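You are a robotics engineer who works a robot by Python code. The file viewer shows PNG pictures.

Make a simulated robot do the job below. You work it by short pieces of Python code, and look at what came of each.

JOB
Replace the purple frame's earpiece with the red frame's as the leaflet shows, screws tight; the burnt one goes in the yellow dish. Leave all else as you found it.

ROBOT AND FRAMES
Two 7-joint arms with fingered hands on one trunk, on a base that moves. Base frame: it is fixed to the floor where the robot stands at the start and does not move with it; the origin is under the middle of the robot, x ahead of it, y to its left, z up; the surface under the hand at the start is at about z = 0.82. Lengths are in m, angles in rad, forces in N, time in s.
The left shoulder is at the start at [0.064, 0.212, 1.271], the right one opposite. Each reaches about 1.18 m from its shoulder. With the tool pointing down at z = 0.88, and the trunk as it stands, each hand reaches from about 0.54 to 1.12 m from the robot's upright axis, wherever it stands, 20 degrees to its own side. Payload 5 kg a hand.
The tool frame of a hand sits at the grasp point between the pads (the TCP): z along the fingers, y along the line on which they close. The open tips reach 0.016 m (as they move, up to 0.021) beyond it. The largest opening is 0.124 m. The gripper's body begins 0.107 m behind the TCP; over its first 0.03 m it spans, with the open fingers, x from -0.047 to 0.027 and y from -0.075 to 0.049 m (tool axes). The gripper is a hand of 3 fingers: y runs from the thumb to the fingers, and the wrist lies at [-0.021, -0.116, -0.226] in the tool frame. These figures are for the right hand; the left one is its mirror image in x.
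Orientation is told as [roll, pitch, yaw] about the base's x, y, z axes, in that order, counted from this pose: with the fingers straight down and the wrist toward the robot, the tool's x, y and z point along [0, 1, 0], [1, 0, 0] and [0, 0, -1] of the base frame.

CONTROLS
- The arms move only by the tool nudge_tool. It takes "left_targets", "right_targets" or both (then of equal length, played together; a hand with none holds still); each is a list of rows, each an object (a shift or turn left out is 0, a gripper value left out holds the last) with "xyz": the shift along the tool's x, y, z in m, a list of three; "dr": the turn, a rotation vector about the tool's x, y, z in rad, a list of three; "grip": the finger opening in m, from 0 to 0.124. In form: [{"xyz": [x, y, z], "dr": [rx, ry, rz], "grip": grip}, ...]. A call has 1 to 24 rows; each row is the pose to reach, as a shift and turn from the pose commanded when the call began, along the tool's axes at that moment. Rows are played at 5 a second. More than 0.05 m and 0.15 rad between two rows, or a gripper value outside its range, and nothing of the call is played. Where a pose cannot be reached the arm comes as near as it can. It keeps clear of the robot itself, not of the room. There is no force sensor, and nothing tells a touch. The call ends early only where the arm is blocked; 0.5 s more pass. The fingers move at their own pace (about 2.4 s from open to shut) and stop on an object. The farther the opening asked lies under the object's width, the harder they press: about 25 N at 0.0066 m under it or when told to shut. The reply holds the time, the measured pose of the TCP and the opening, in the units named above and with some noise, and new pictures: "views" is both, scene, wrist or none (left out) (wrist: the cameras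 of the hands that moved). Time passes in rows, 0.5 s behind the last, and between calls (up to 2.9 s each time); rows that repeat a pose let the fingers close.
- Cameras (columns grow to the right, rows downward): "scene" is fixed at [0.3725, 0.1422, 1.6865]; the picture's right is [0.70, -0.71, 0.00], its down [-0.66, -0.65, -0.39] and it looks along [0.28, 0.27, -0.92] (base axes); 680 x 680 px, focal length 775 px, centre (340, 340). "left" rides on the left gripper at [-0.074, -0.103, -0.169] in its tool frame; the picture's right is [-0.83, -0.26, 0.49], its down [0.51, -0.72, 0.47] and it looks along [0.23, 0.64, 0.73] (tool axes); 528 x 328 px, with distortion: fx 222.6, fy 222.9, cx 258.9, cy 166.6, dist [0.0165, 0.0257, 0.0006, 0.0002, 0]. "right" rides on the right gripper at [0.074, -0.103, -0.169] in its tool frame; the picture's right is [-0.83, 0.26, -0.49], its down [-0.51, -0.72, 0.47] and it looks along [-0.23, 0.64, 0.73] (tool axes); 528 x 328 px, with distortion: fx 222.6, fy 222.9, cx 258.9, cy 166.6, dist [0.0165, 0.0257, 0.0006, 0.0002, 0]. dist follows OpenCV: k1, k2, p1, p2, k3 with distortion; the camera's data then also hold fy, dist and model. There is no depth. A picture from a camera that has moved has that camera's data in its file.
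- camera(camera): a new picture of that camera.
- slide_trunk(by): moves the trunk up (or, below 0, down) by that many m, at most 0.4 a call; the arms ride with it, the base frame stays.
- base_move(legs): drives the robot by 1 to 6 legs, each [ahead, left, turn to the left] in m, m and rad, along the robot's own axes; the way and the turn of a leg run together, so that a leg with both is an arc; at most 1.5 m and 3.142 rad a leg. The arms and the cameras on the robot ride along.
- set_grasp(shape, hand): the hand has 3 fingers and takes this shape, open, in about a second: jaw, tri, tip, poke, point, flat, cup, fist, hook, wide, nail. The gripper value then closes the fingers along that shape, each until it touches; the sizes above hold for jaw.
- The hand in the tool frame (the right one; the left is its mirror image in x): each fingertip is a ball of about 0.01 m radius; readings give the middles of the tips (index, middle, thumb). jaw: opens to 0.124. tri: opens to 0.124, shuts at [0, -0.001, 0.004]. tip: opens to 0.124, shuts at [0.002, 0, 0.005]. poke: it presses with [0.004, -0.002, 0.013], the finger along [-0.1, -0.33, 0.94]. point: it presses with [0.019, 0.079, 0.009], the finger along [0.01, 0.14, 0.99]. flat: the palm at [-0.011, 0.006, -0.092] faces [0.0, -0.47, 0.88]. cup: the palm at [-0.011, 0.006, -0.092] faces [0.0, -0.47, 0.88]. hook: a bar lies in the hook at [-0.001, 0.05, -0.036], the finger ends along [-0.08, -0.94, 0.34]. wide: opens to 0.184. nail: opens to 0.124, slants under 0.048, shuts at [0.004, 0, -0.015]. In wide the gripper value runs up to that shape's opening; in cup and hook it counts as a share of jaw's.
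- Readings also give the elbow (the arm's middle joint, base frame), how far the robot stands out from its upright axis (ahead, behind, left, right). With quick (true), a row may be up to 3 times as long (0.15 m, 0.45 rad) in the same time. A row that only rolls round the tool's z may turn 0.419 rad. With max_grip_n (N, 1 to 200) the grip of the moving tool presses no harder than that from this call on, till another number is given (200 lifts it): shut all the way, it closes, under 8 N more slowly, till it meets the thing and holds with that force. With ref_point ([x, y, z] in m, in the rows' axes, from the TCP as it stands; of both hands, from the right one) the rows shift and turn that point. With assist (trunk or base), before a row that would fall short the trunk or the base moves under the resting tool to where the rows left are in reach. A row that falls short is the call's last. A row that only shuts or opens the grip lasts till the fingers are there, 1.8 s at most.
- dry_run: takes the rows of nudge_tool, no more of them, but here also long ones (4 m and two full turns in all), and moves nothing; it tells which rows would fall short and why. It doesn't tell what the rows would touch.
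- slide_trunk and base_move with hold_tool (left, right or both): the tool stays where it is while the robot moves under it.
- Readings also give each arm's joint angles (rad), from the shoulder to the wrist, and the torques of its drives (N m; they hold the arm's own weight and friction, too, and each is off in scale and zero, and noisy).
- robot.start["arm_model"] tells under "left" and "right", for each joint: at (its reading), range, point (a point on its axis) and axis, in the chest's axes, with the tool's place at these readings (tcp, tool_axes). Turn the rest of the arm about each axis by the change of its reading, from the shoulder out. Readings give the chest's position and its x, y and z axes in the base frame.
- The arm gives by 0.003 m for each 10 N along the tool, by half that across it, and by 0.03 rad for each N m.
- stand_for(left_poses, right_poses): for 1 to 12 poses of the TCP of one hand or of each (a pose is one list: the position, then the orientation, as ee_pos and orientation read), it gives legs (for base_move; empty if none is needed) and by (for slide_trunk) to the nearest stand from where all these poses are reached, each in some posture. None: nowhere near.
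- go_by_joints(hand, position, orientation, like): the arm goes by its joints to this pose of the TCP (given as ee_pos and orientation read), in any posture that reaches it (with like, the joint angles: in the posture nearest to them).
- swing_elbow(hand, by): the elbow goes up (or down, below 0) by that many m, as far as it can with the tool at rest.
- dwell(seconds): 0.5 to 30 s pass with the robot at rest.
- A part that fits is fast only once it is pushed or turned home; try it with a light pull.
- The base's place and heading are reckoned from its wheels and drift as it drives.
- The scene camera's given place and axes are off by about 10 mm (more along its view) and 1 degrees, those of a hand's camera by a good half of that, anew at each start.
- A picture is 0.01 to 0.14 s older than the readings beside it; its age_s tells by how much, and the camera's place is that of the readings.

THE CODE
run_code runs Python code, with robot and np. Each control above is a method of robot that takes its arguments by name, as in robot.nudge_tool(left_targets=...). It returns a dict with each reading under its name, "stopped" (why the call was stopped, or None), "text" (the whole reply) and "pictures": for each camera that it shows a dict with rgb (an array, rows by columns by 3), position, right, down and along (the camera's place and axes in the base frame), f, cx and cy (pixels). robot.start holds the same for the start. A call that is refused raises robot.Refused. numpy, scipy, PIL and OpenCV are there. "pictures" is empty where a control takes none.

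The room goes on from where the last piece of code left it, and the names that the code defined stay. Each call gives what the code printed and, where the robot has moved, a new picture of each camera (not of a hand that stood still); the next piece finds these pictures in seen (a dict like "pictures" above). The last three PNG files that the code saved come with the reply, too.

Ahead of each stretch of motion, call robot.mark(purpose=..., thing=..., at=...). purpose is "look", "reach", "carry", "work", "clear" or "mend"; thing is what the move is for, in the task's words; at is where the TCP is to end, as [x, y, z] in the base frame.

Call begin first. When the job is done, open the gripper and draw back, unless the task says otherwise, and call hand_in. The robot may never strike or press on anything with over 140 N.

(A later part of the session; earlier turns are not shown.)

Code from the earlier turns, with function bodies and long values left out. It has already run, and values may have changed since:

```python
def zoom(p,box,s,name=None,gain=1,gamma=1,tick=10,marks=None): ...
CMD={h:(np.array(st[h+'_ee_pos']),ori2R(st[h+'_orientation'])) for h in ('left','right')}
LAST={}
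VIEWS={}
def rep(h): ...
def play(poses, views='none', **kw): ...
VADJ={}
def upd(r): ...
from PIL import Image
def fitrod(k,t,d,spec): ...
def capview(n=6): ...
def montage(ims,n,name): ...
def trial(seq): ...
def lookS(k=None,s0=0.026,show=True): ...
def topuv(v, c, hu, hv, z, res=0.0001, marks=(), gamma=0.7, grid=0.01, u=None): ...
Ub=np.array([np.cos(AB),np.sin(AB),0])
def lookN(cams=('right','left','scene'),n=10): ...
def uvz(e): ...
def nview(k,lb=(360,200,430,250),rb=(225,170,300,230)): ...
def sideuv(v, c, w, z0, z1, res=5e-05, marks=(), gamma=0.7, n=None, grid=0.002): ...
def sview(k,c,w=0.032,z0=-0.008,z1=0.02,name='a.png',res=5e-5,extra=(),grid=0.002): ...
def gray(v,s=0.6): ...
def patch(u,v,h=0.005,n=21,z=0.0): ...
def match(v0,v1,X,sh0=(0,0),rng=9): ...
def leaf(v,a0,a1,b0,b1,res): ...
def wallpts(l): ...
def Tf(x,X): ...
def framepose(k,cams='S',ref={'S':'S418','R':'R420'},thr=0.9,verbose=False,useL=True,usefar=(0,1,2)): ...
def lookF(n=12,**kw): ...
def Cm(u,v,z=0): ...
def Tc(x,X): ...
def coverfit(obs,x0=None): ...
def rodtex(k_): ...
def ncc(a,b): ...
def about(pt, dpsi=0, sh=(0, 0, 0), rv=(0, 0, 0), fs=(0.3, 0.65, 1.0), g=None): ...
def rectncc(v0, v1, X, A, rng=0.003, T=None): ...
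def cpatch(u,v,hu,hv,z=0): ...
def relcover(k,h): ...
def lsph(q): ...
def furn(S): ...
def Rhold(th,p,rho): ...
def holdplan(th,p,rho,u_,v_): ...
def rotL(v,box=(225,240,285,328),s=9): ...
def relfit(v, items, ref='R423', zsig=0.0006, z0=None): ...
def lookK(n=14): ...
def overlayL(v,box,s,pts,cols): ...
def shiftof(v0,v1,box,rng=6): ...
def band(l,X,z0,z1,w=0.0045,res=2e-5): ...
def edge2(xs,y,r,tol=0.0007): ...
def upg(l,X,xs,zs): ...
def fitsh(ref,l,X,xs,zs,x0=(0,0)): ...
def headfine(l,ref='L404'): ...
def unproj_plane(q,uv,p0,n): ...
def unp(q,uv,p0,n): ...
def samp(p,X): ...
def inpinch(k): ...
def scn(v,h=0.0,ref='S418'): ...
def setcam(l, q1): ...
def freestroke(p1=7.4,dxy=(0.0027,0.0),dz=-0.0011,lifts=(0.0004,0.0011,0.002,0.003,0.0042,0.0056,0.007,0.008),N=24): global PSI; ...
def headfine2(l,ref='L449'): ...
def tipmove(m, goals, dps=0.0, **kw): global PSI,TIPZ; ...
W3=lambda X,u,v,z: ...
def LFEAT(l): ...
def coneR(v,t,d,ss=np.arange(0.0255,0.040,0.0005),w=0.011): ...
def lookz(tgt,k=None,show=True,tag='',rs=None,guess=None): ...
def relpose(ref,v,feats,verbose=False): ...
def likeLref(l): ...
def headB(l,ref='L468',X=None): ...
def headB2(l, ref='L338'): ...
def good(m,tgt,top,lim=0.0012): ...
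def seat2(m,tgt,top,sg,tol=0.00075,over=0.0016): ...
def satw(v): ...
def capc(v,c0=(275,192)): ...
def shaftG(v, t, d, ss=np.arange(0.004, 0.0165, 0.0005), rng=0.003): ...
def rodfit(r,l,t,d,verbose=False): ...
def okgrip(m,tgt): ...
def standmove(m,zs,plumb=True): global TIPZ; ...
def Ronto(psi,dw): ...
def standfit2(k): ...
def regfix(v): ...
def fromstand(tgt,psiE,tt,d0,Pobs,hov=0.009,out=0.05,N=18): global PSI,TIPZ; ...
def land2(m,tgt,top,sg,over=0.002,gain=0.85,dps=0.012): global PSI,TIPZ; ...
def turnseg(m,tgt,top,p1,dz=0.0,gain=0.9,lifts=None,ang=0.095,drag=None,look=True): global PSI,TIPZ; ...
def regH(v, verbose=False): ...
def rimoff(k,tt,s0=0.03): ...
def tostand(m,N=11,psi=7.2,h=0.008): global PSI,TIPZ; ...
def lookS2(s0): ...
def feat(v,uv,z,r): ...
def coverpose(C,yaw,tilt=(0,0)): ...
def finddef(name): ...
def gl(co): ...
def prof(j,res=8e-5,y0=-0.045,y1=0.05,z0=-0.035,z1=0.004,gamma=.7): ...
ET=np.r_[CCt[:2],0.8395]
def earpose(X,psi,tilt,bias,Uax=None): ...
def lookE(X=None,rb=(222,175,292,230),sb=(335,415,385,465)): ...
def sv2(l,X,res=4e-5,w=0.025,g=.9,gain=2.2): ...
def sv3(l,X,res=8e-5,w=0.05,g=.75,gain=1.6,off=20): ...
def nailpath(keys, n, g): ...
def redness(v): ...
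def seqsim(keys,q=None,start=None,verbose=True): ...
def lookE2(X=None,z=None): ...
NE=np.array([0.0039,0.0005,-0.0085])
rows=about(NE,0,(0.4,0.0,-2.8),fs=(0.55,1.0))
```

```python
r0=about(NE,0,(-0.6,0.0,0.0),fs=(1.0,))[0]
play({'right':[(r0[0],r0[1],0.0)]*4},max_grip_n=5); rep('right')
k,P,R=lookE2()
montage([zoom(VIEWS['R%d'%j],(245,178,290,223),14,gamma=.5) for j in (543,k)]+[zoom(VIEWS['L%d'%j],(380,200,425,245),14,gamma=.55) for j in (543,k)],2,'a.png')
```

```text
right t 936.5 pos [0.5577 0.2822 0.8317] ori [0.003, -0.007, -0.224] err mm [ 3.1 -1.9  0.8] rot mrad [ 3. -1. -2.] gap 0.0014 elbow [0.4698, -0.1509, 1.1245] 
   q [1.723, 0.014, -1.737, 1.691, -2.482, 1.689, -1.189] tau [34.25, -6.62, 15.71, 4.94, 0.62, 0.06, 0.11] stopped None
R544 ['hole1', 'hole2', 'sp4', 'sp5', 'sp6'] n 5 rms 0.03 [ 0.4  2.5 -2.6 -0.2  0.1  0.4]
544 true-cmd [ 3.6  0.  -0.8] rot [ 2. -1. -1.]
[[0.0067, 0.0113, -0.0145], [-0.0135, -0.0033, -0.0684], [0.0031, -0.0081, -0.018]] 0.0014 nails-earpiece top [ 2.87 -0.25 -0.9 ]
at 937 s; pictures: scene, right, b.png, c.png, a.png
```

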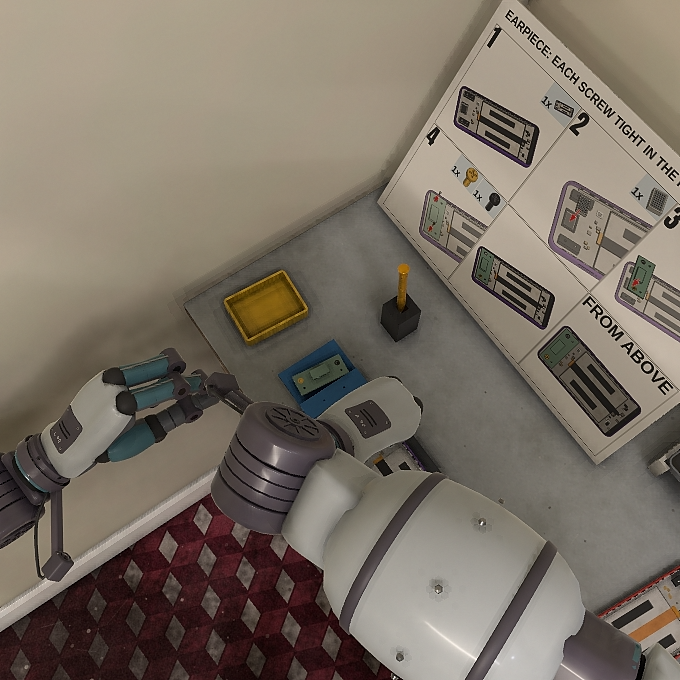

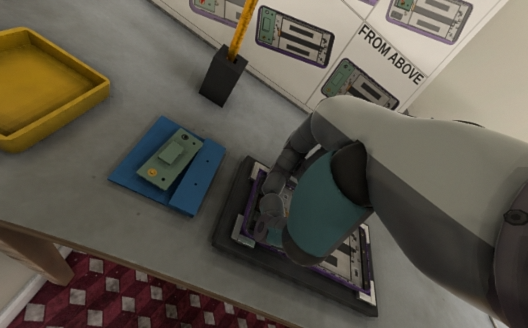

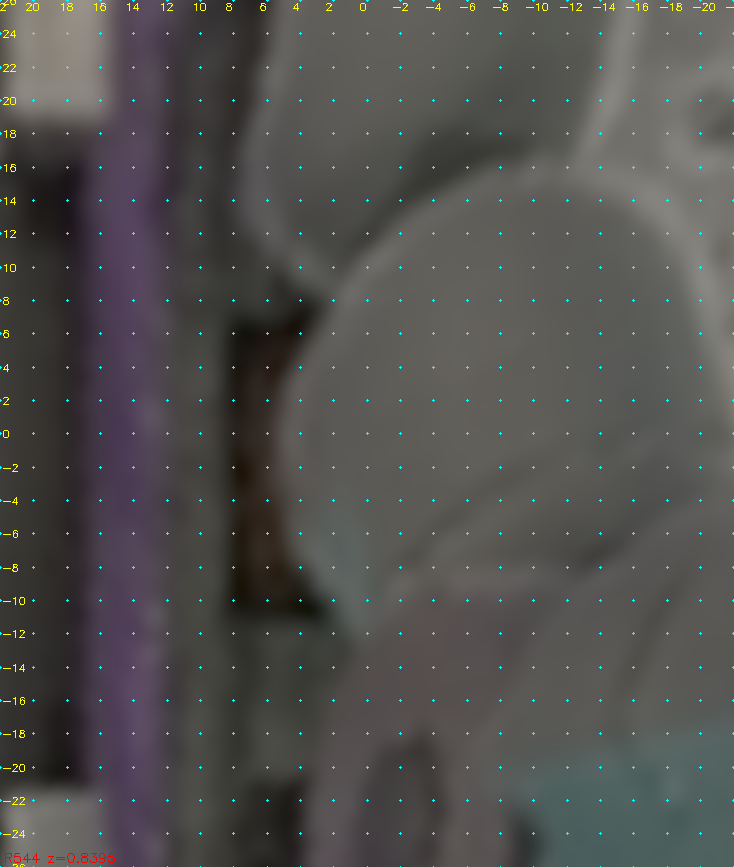

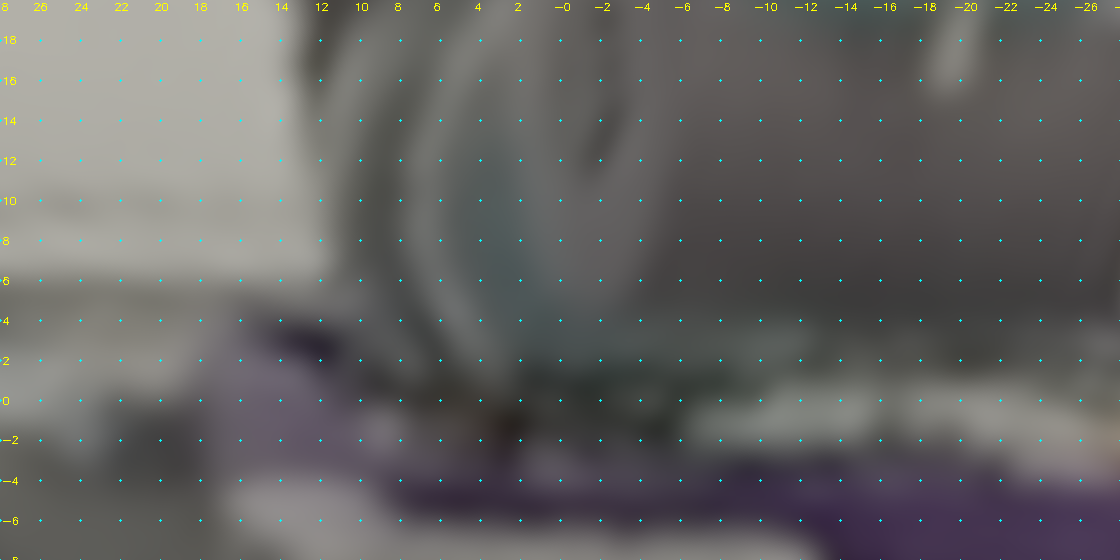

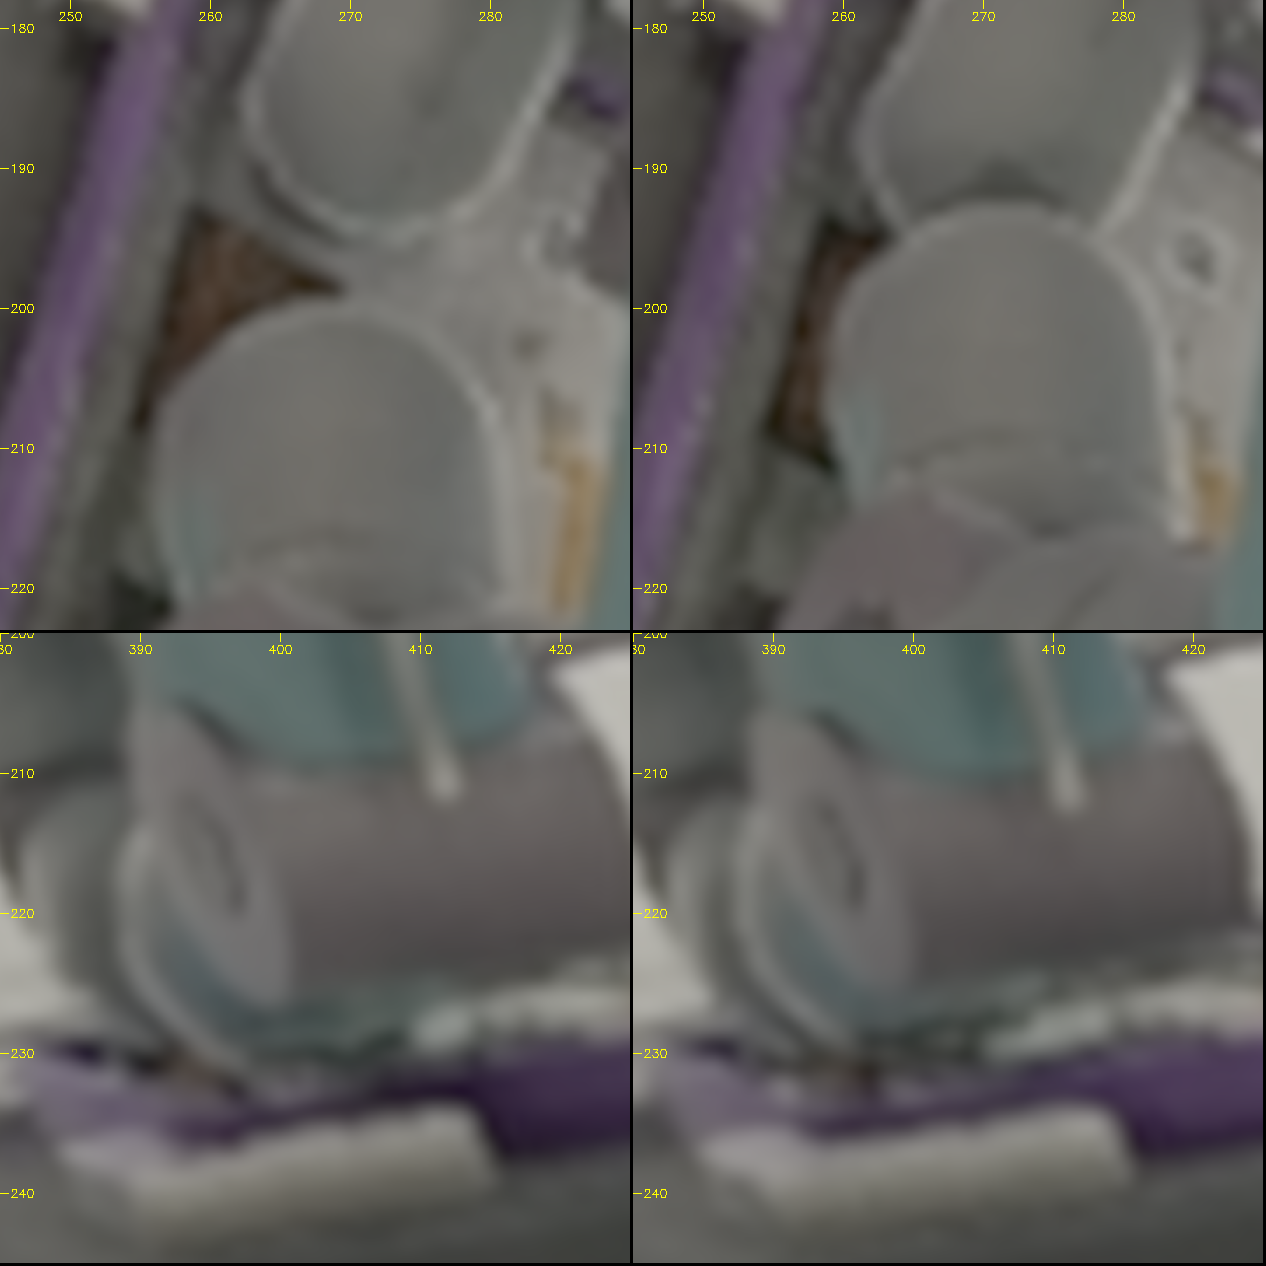

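```python
robot.mark(purpose='mend',thing='burnt earpiece',at=[float(v) for v in CMD['right'][0]])
u1=about(NE,0,(-0.3,0,2.8),fs=(1.0,),g=0.0102)[0]; u2=about(NE,0,(-0.6,0,1.0),fs=(1.0,),g=0.0102)[0]; u3=about(NE,0,(-0.6,0,-0.3),fs=(1.0,),g=0.0102)[0]
play({'right':[u1,u1,u1,u1,u2,u3]}); rep('right')
k,P,R=lookE2()
montage([zoom(VIEWS['R%d'%j],(245,178,290,223),14,gamma=.5) for j in (543,k)]+[zoom(VIEWS['L%d'%j],(380,200,425,245),14,gamma=.55) for j in (543,k)],2,'a.png')
```

```text
right t 937.9 pos [0.5554 0.2828 0.8328] ori [0.003, -0.007, -0.221] err mm [ 1.3 -1.5  2.2] rot mrad [ 3. -1.  1.] gap 0.0103 elbow [0.4737, -0.1508, 1.1247] 
   q [1.723, 0.01, -1.738, 1.693, -2.48, 1.689, -1.185] tau [35.73, -4.24, 17.2, 1.83, -0.37, 0.22, 0.3] stopped None
R545 ['hole1', 'hole2', 'sp4', 'sp5', 'sp6'] n 5 rms 0.06 [ 1.1  2.3 -3.  -0.2 -0.3  0.2]
545 true-cmd [ 1.7  0.9 -0.4] rot [ 3. -1.  1.]
[[0.0048, 0.0155, -0.0136], [-0.0125, -0.0048, -0.0566], [0.0029, -0.0165, -0.0164]] 0.0103 nails-earpiece top [ 0.22  0.19 -0.81]
at 938 s; pictures: scene, right, b.png, c.png, a.png
```

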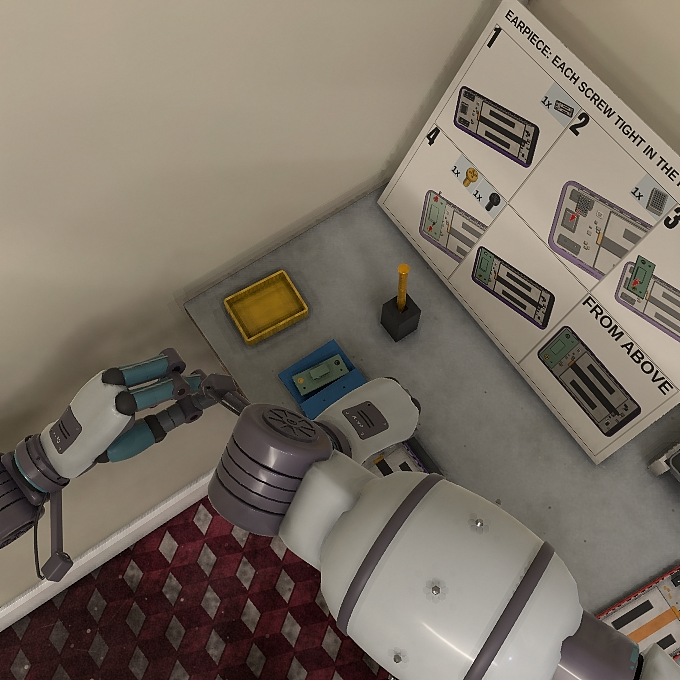

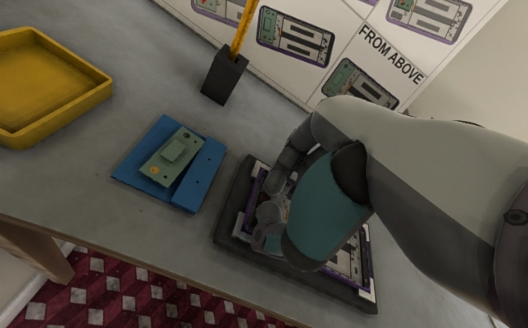

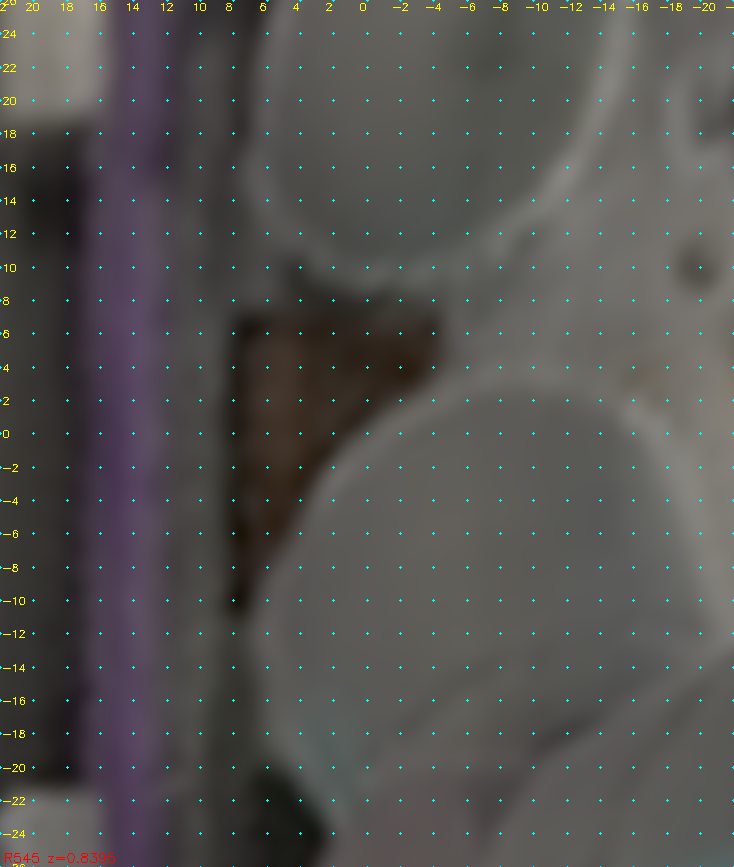

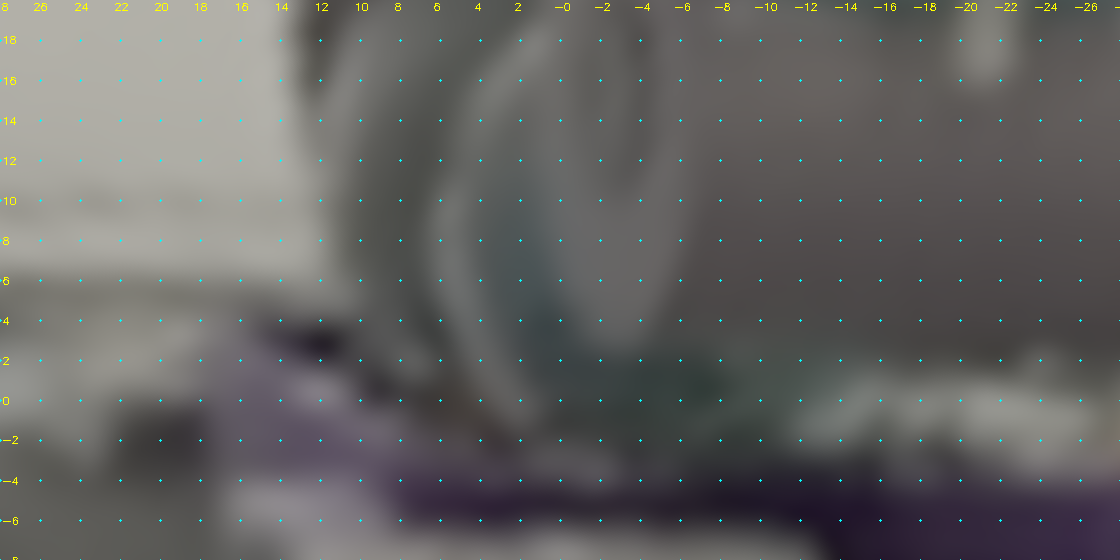

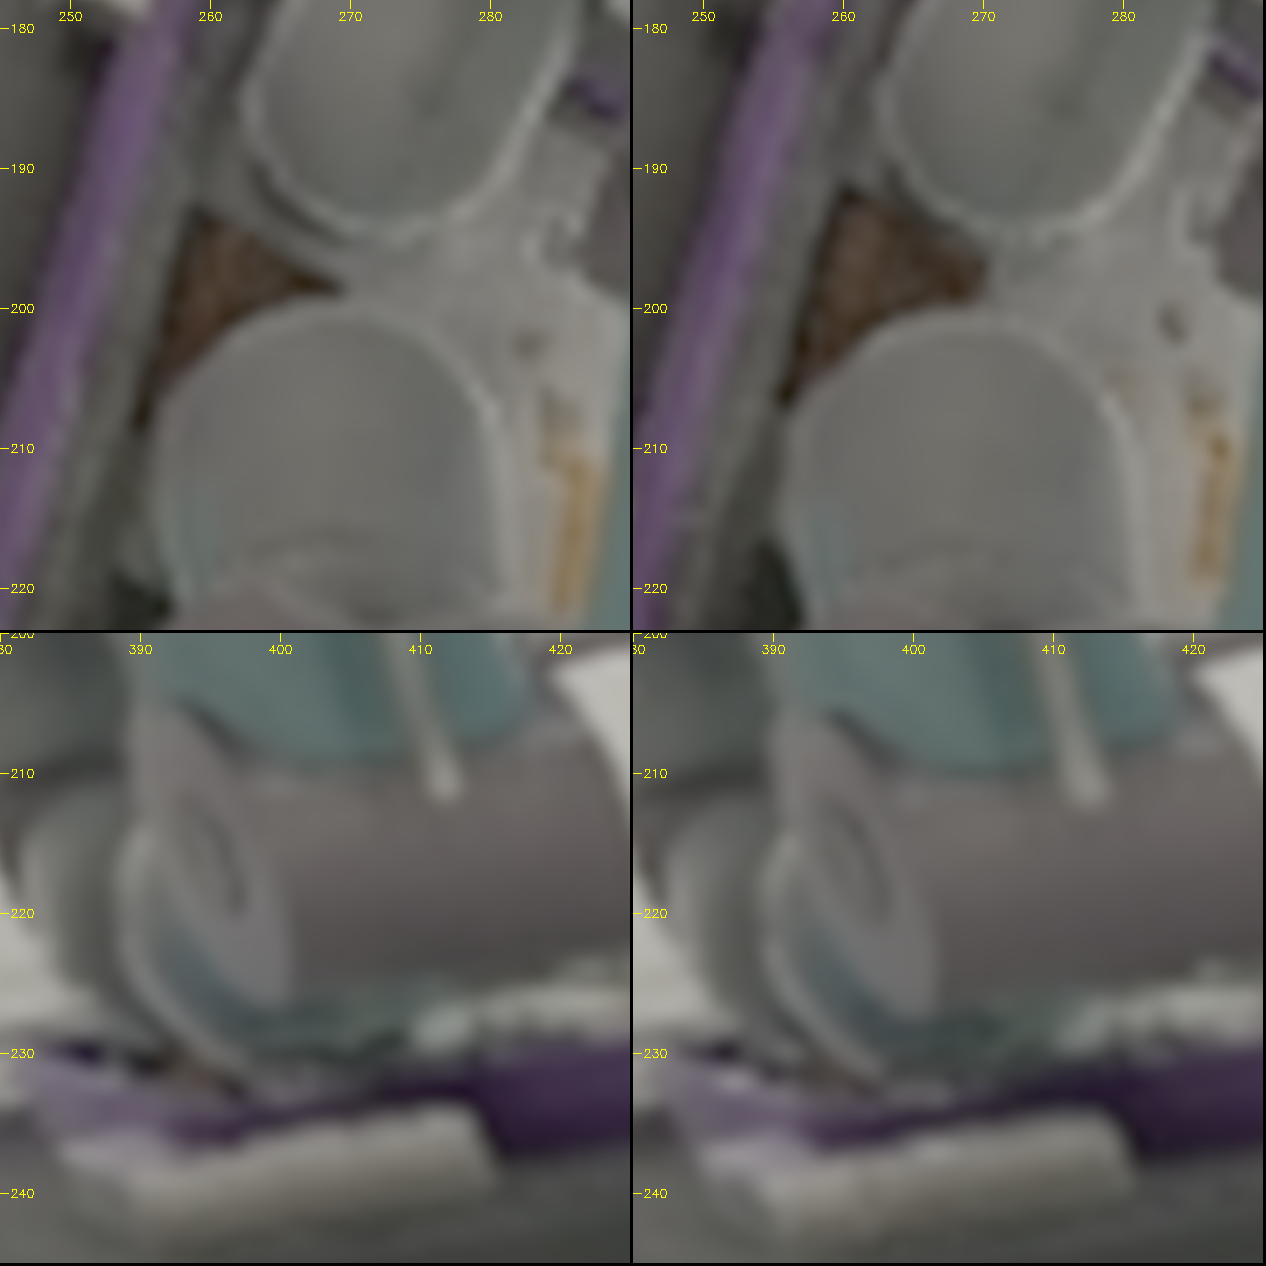

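```python
r0=about(NE,0,(0.9,0.0,0.5),rv=(0,-0.045,0),fs=(0.6,1.0))
print('thumb tip dz',1e3*((r0[-1][0]+r0[-1][1]@(NE+[0,-.009,0]))-(CMD['right'][0]+CMD['right'][1]@(NE+[0,-.009,0])))[2])
play({'right':r0+[(r0[-1][0],r0[-1][1],0.0)]*3},max_grip_n=2.5); rep('right')
k,P,R=lookE2()
montage([zoom(VIEWS['R%d'%j],(245,178,290,223),14,gamma=.5) for j in (545,k)]+[zoom(VIEWS['L%d'%j],(380,200,425,245),14,gamma=.55) for j in (545,k)],2,'a.png')
```

```text
thumb tip dz 0.09544670289307611
right t 939.5 pos [0.5569 0.2819 0.832 ] ori [0.001, -0.042, -0.221] err mm [ 1.6 -2.1  0.9] rot mrad [2. 9. 1.] gap 0.0087 elbow [0.4714, -0.149, 1.1268] 
   q [1.728, 0.007, -1.756, 1.698, -2.506, 1.702, -1.169] tau [36.8, -2.68, 16.6, 2.62, -0.77, 0.68, 0.16] stopped None
R546 ['hole1', 'hole2', 'sp4', 'sp5', 'sp6'] n 5 rms 0.03 [ 0.5  2.8 -2.4 -0.1  0.   0.2]
546 true-cmd [ 1.9 -0.1 -1. ] rot [ 1.  9. -0.]
[[0.0044, 0.0137, -0.0139], [-0.0129, -0.0036, -0.0616], [0.0029, -0.0165, -0.0164]] 0.0087 nails-earpiece top [ 1.61 -0.65 -0.92]
at 940 s; pictures: scene, b.png, c.png, a.png
```

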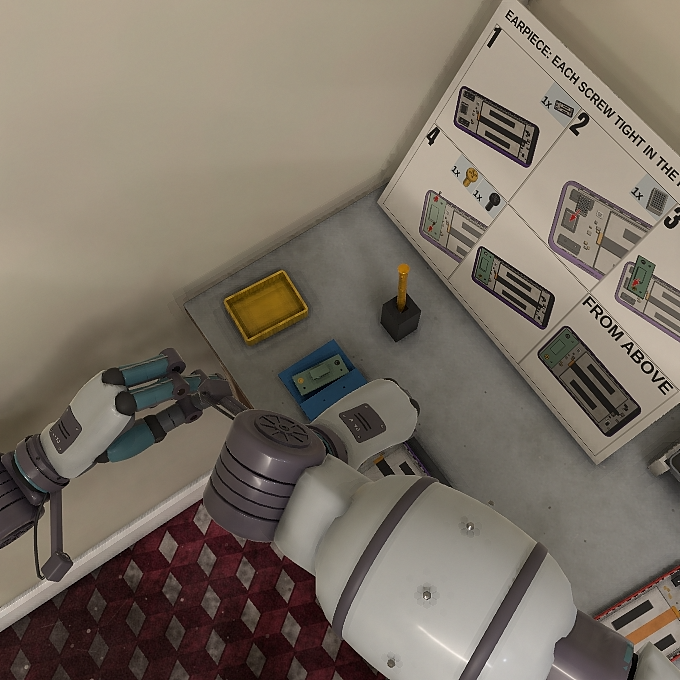

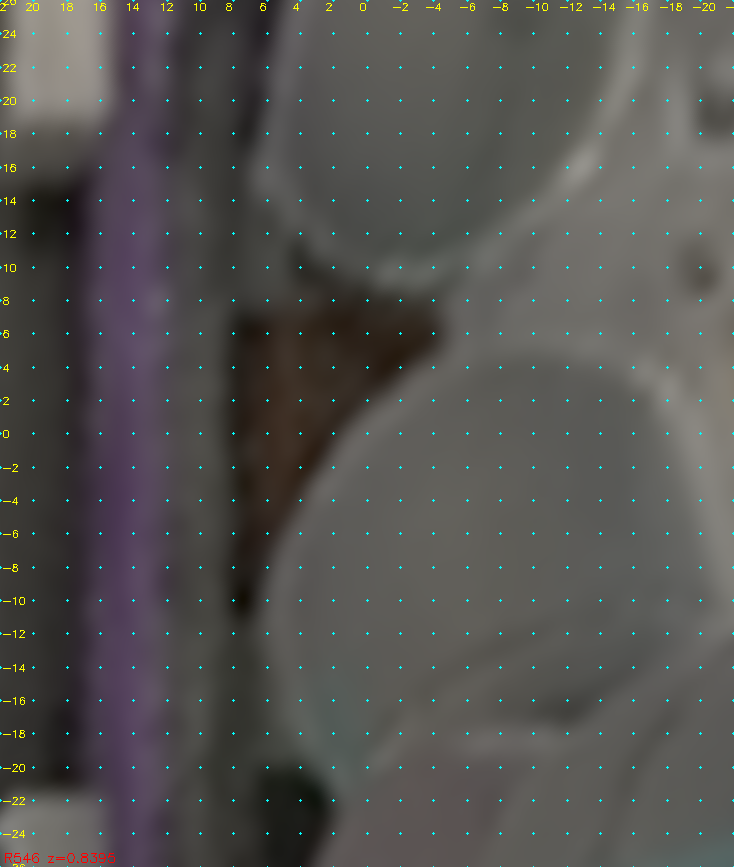

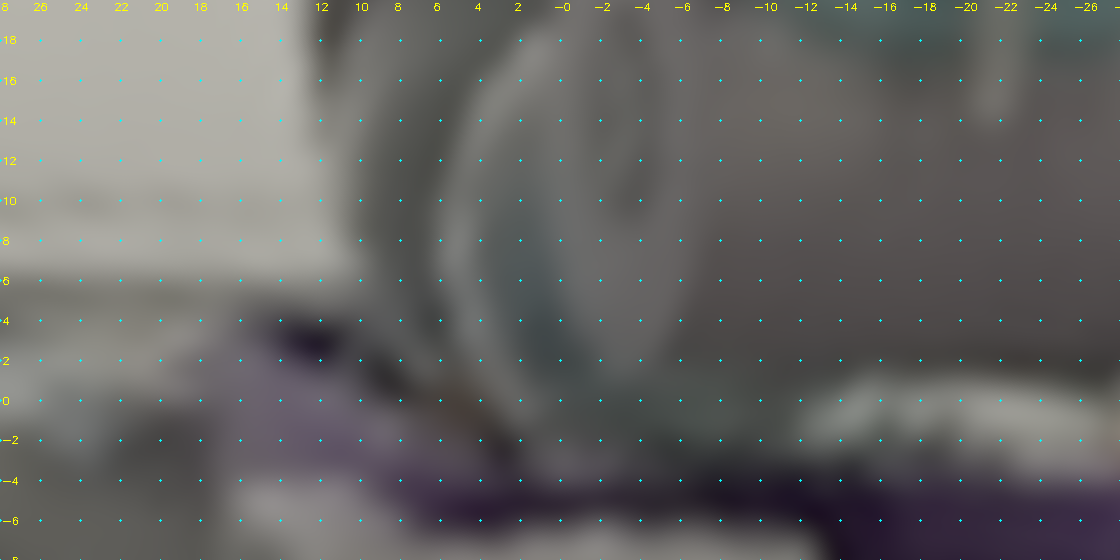

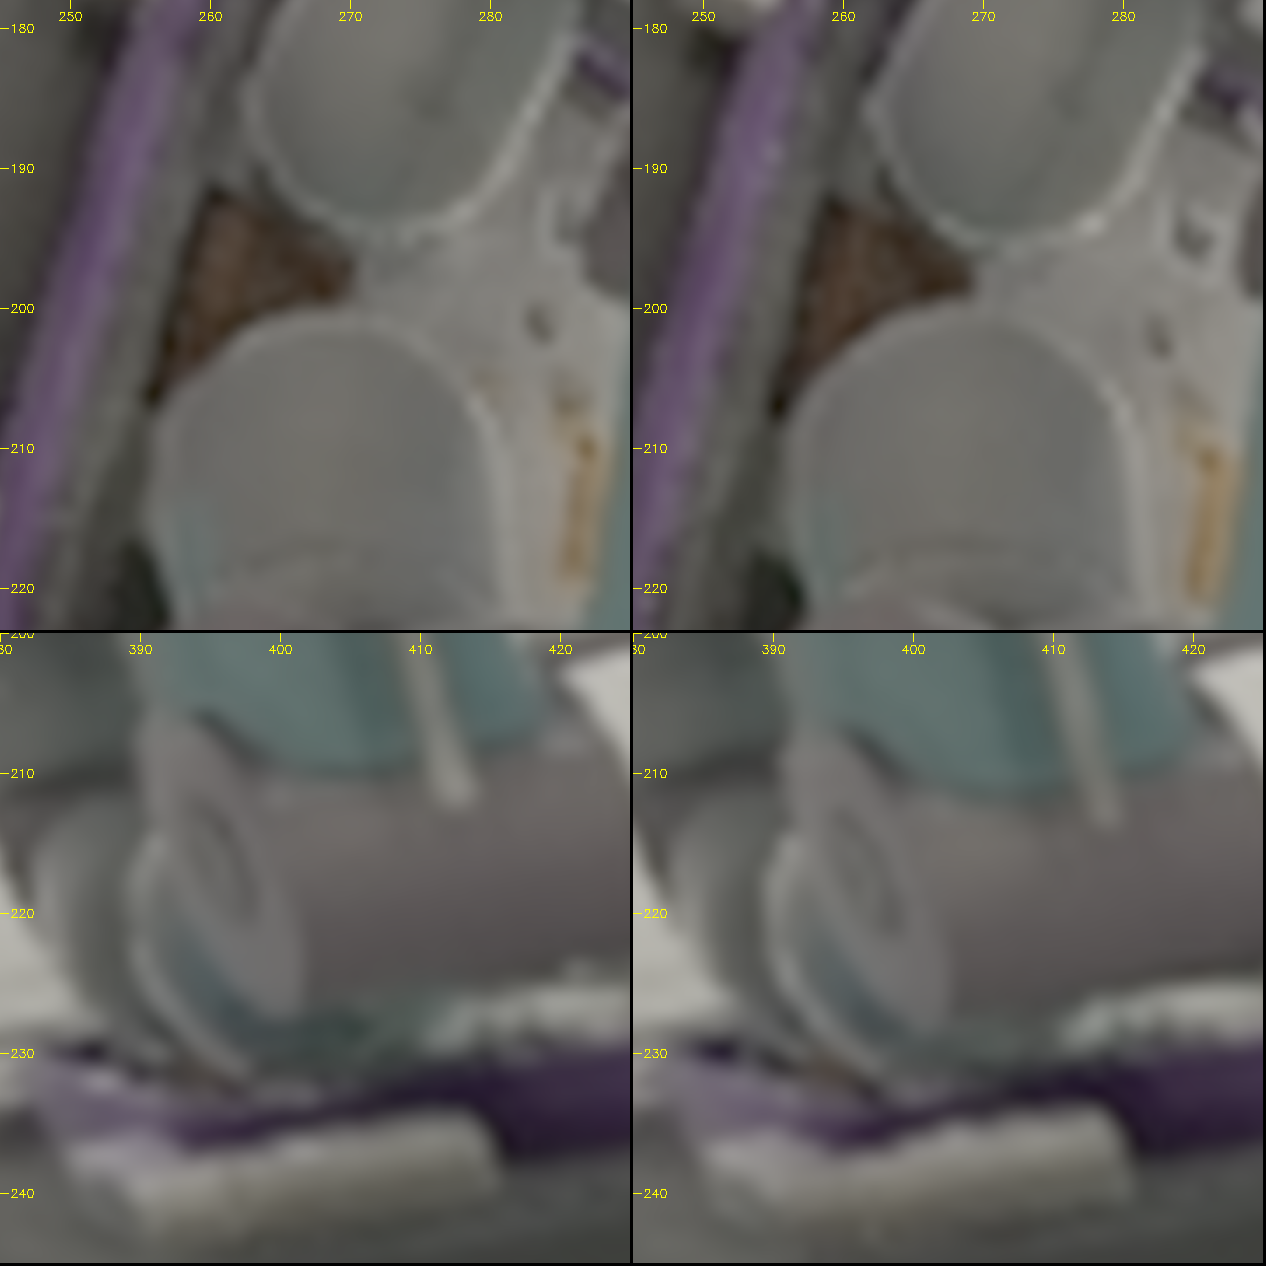

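```python
upd(robot.dwell(seconds=1.5)); rep('right')
k,P,R=lookE2()
montage([zoom(VIEWS['R%d'%j],(245,178,290,223),14,gamma=.5) for j in (546,k)]+[zoom(VIEWS['L%d'%j],(380,200,425,245),14,gamma=.55) for j in (546,k)],2,'a.png')
```

```text
right t 941.0 pos [0.5569 0.2819 0.832 ] ori [0.001, -0.042, -0.221] err mm [ 1.6 -2.1  0.9] rot mrad [2. 9. 1.] gap 0.0087 elbow [0.4714, -0.149, 1.1268] 
   q [1.728, 0.007, -1.756, 1.698, -2.506, 1.702, -1.169] tau [36.15, -3.12, 16.09, 2.74, -0.75, 0.75, 0.18] stopped None
R547 ['hole1', 'hole2', 'sp4', 'sp5', 'sp6'] n 5 rms 0.01 [ 0.4  2.8 -2.4 -0.1 -0.   0.1]
547 true-cmd [ 1.9 -0.1 -1. ] rot [ 1.  9. -0.]
[[0.0044, 0.0137, -0.0139], [-0.0129, -0.0036, -0.0616], [0.0029, -0.0165, -0.0164]] 0.0087 nails-earpiece top [ 1.59 -0.65 -0.9 ]
at 941 s; pictures: scene, b.png, c.png, a.png
```

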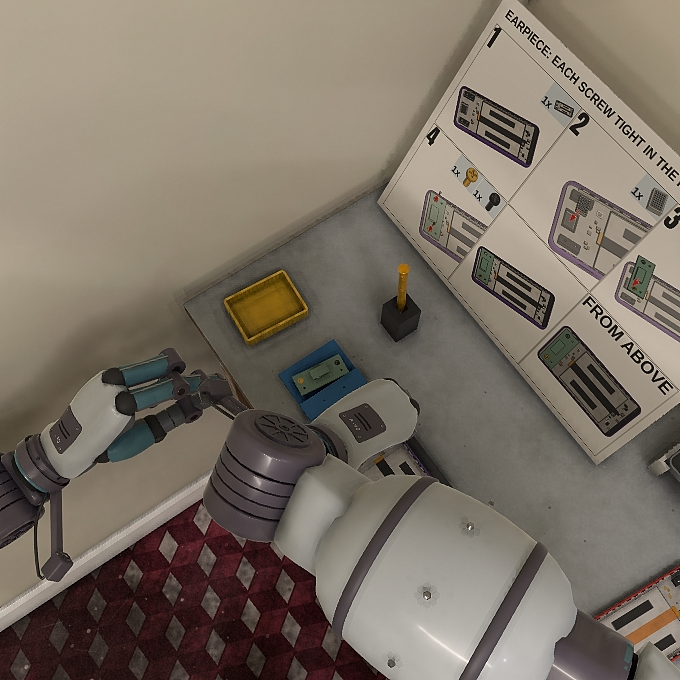

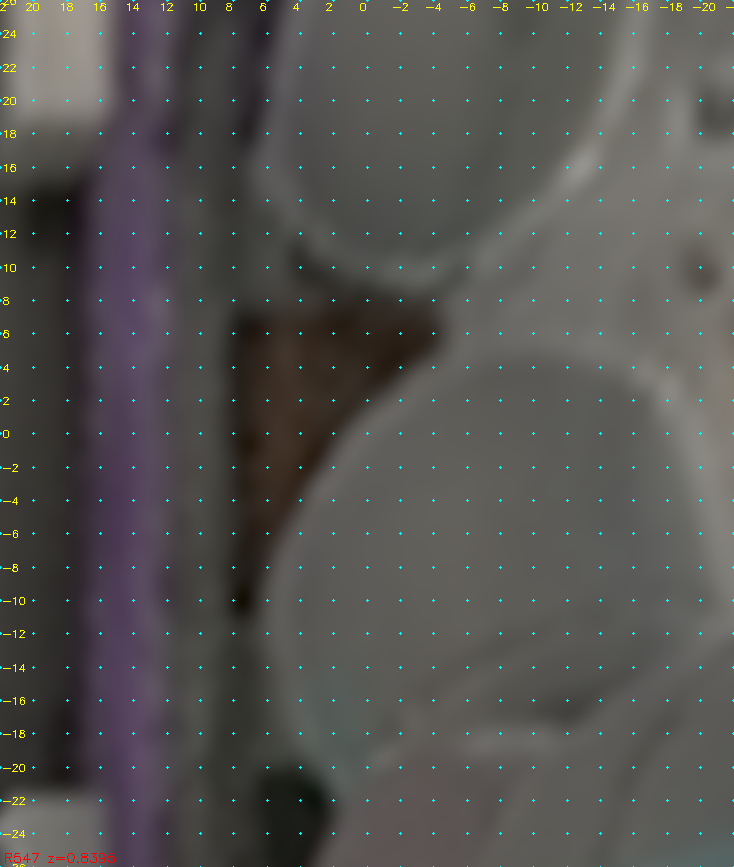

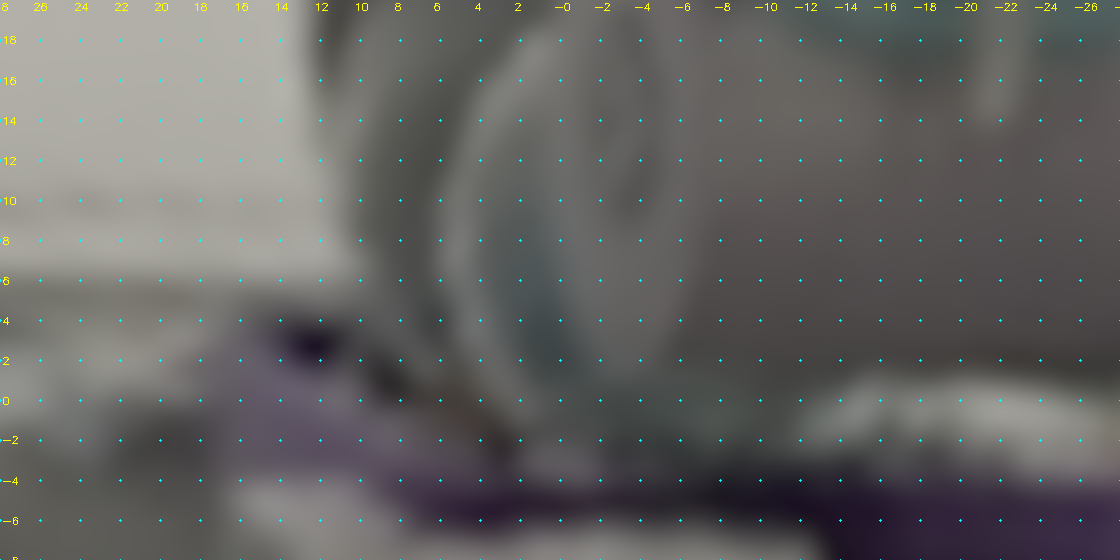

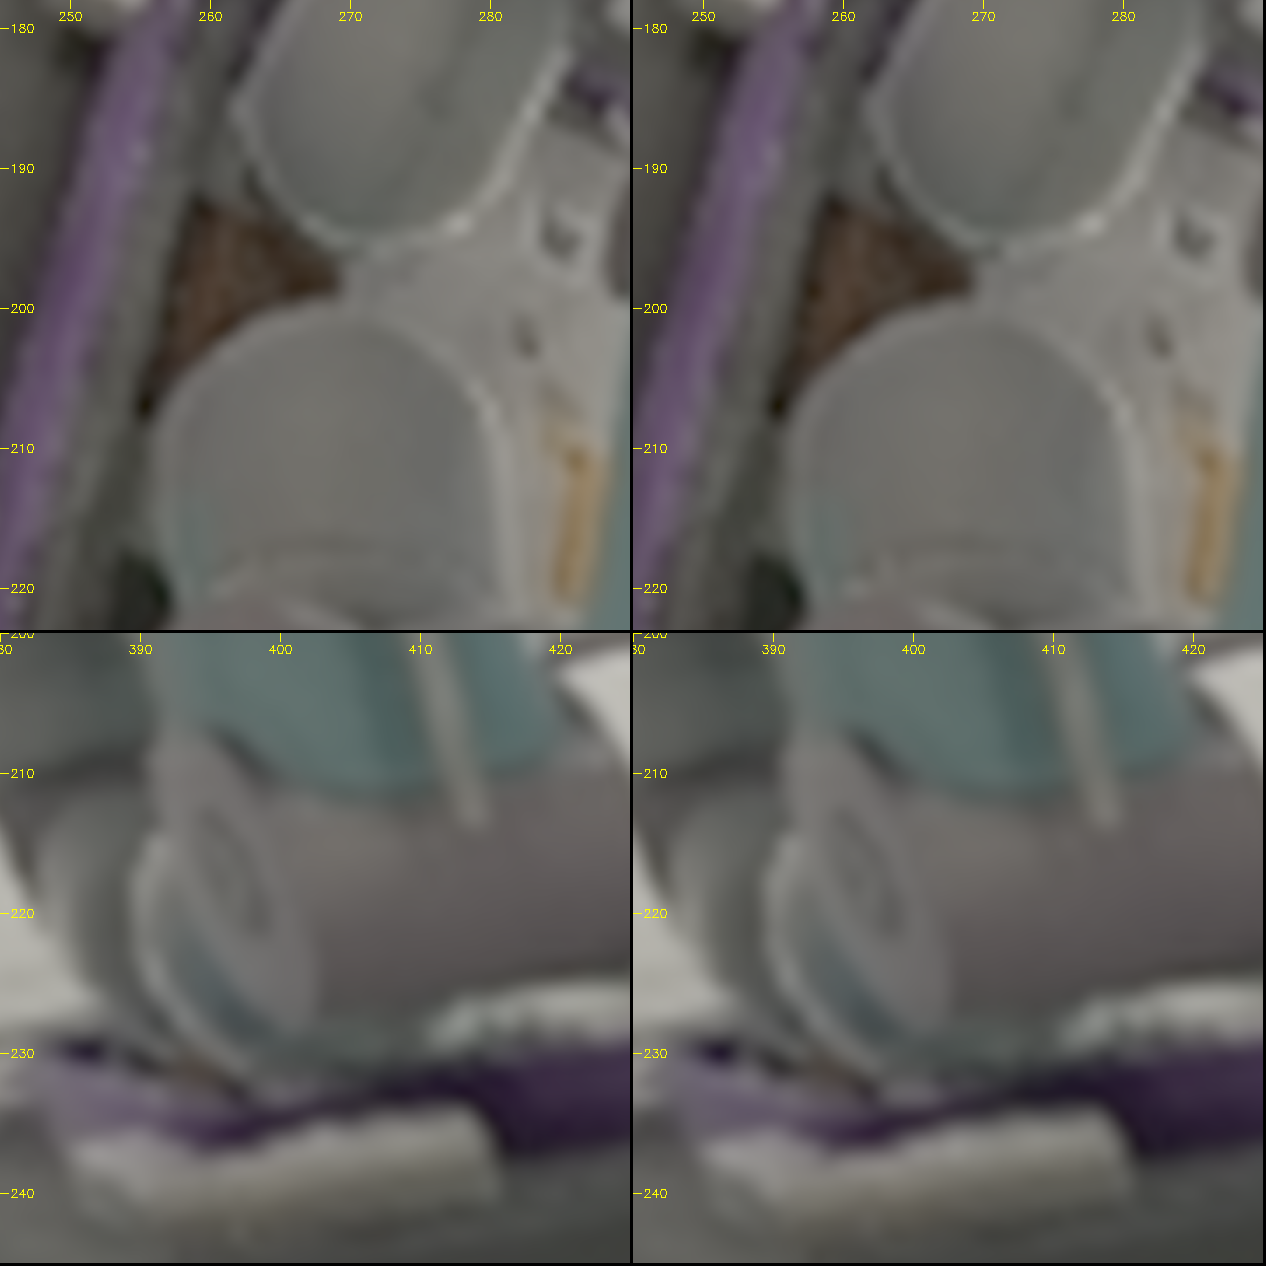

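```python
rows=about(NE,0,(0,0.3,3.2),fs=(0.3,0.65,1.0))
robot.mark(purpose='carry',thing='burnt earpiece',at=[float(v) for v in rows[-1][0]])
play({'right':rows}); rep('right')
k,P,R=lookE2()
montage([zoom(VIEWS['R%d'%j],(245,178,290,223),14,gamma=.5) for j in (547,k)]+[zoom(VIEWS['L%d'%j],(380,200,425,245),14,gamma=.55) for j in (547,k)],2,'a.png')
for nm,box in dict(wall=(398,233,425,237),brk=(386,236,416,244),wall2=(430,222,470,235)).items(): print(nm,shiftof('L547','L%d'%k,box))
```

```text
right t 941.8 pos [0.5568 0.2826 0.8346] ori [0.003, -0.043, -0.221] err mm [ 1.4 -1.7  0.3] rot mrad [3. 8. 1.] gap 0.0077 elbow [0.4732, -0.1478, 1.1264] 
   q [1.731, 0.005, -1.756, 1.7, -2.506, 1.703, -1.169] tau [38.26, -4.94, 18.66, 2.25, -1.19, 0.81, 0.25] stopped None
R548 ['hole1', 'hole2', 'sp4', 'sp5', 'sp6'] n 5 rms 0.04 [ 1.4  2.6 -2.7 -0.2  0.1  0.3]
548 true-cmd [ 2.2  0.2 -2.5] rot [2. 7. 1.]
[[0.0052, 0.0117, -0.015], [-0.0125, -0.0045, -0.0634], [0.0027, -0.0149, -0.0162]] 0.0077 nails-earpiece top [ 1.86 -0.02  0.79]
wall (array([ 0.29, -0.23]), np.float64(0.98))
brk (array([ 0.05, -0.05]), np.float64(0.975))
wall2 (array([-0.64, -0.09]), np.float64(0.991))
at 948 s; pictures: scene, b.png, c.png, a.png
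```

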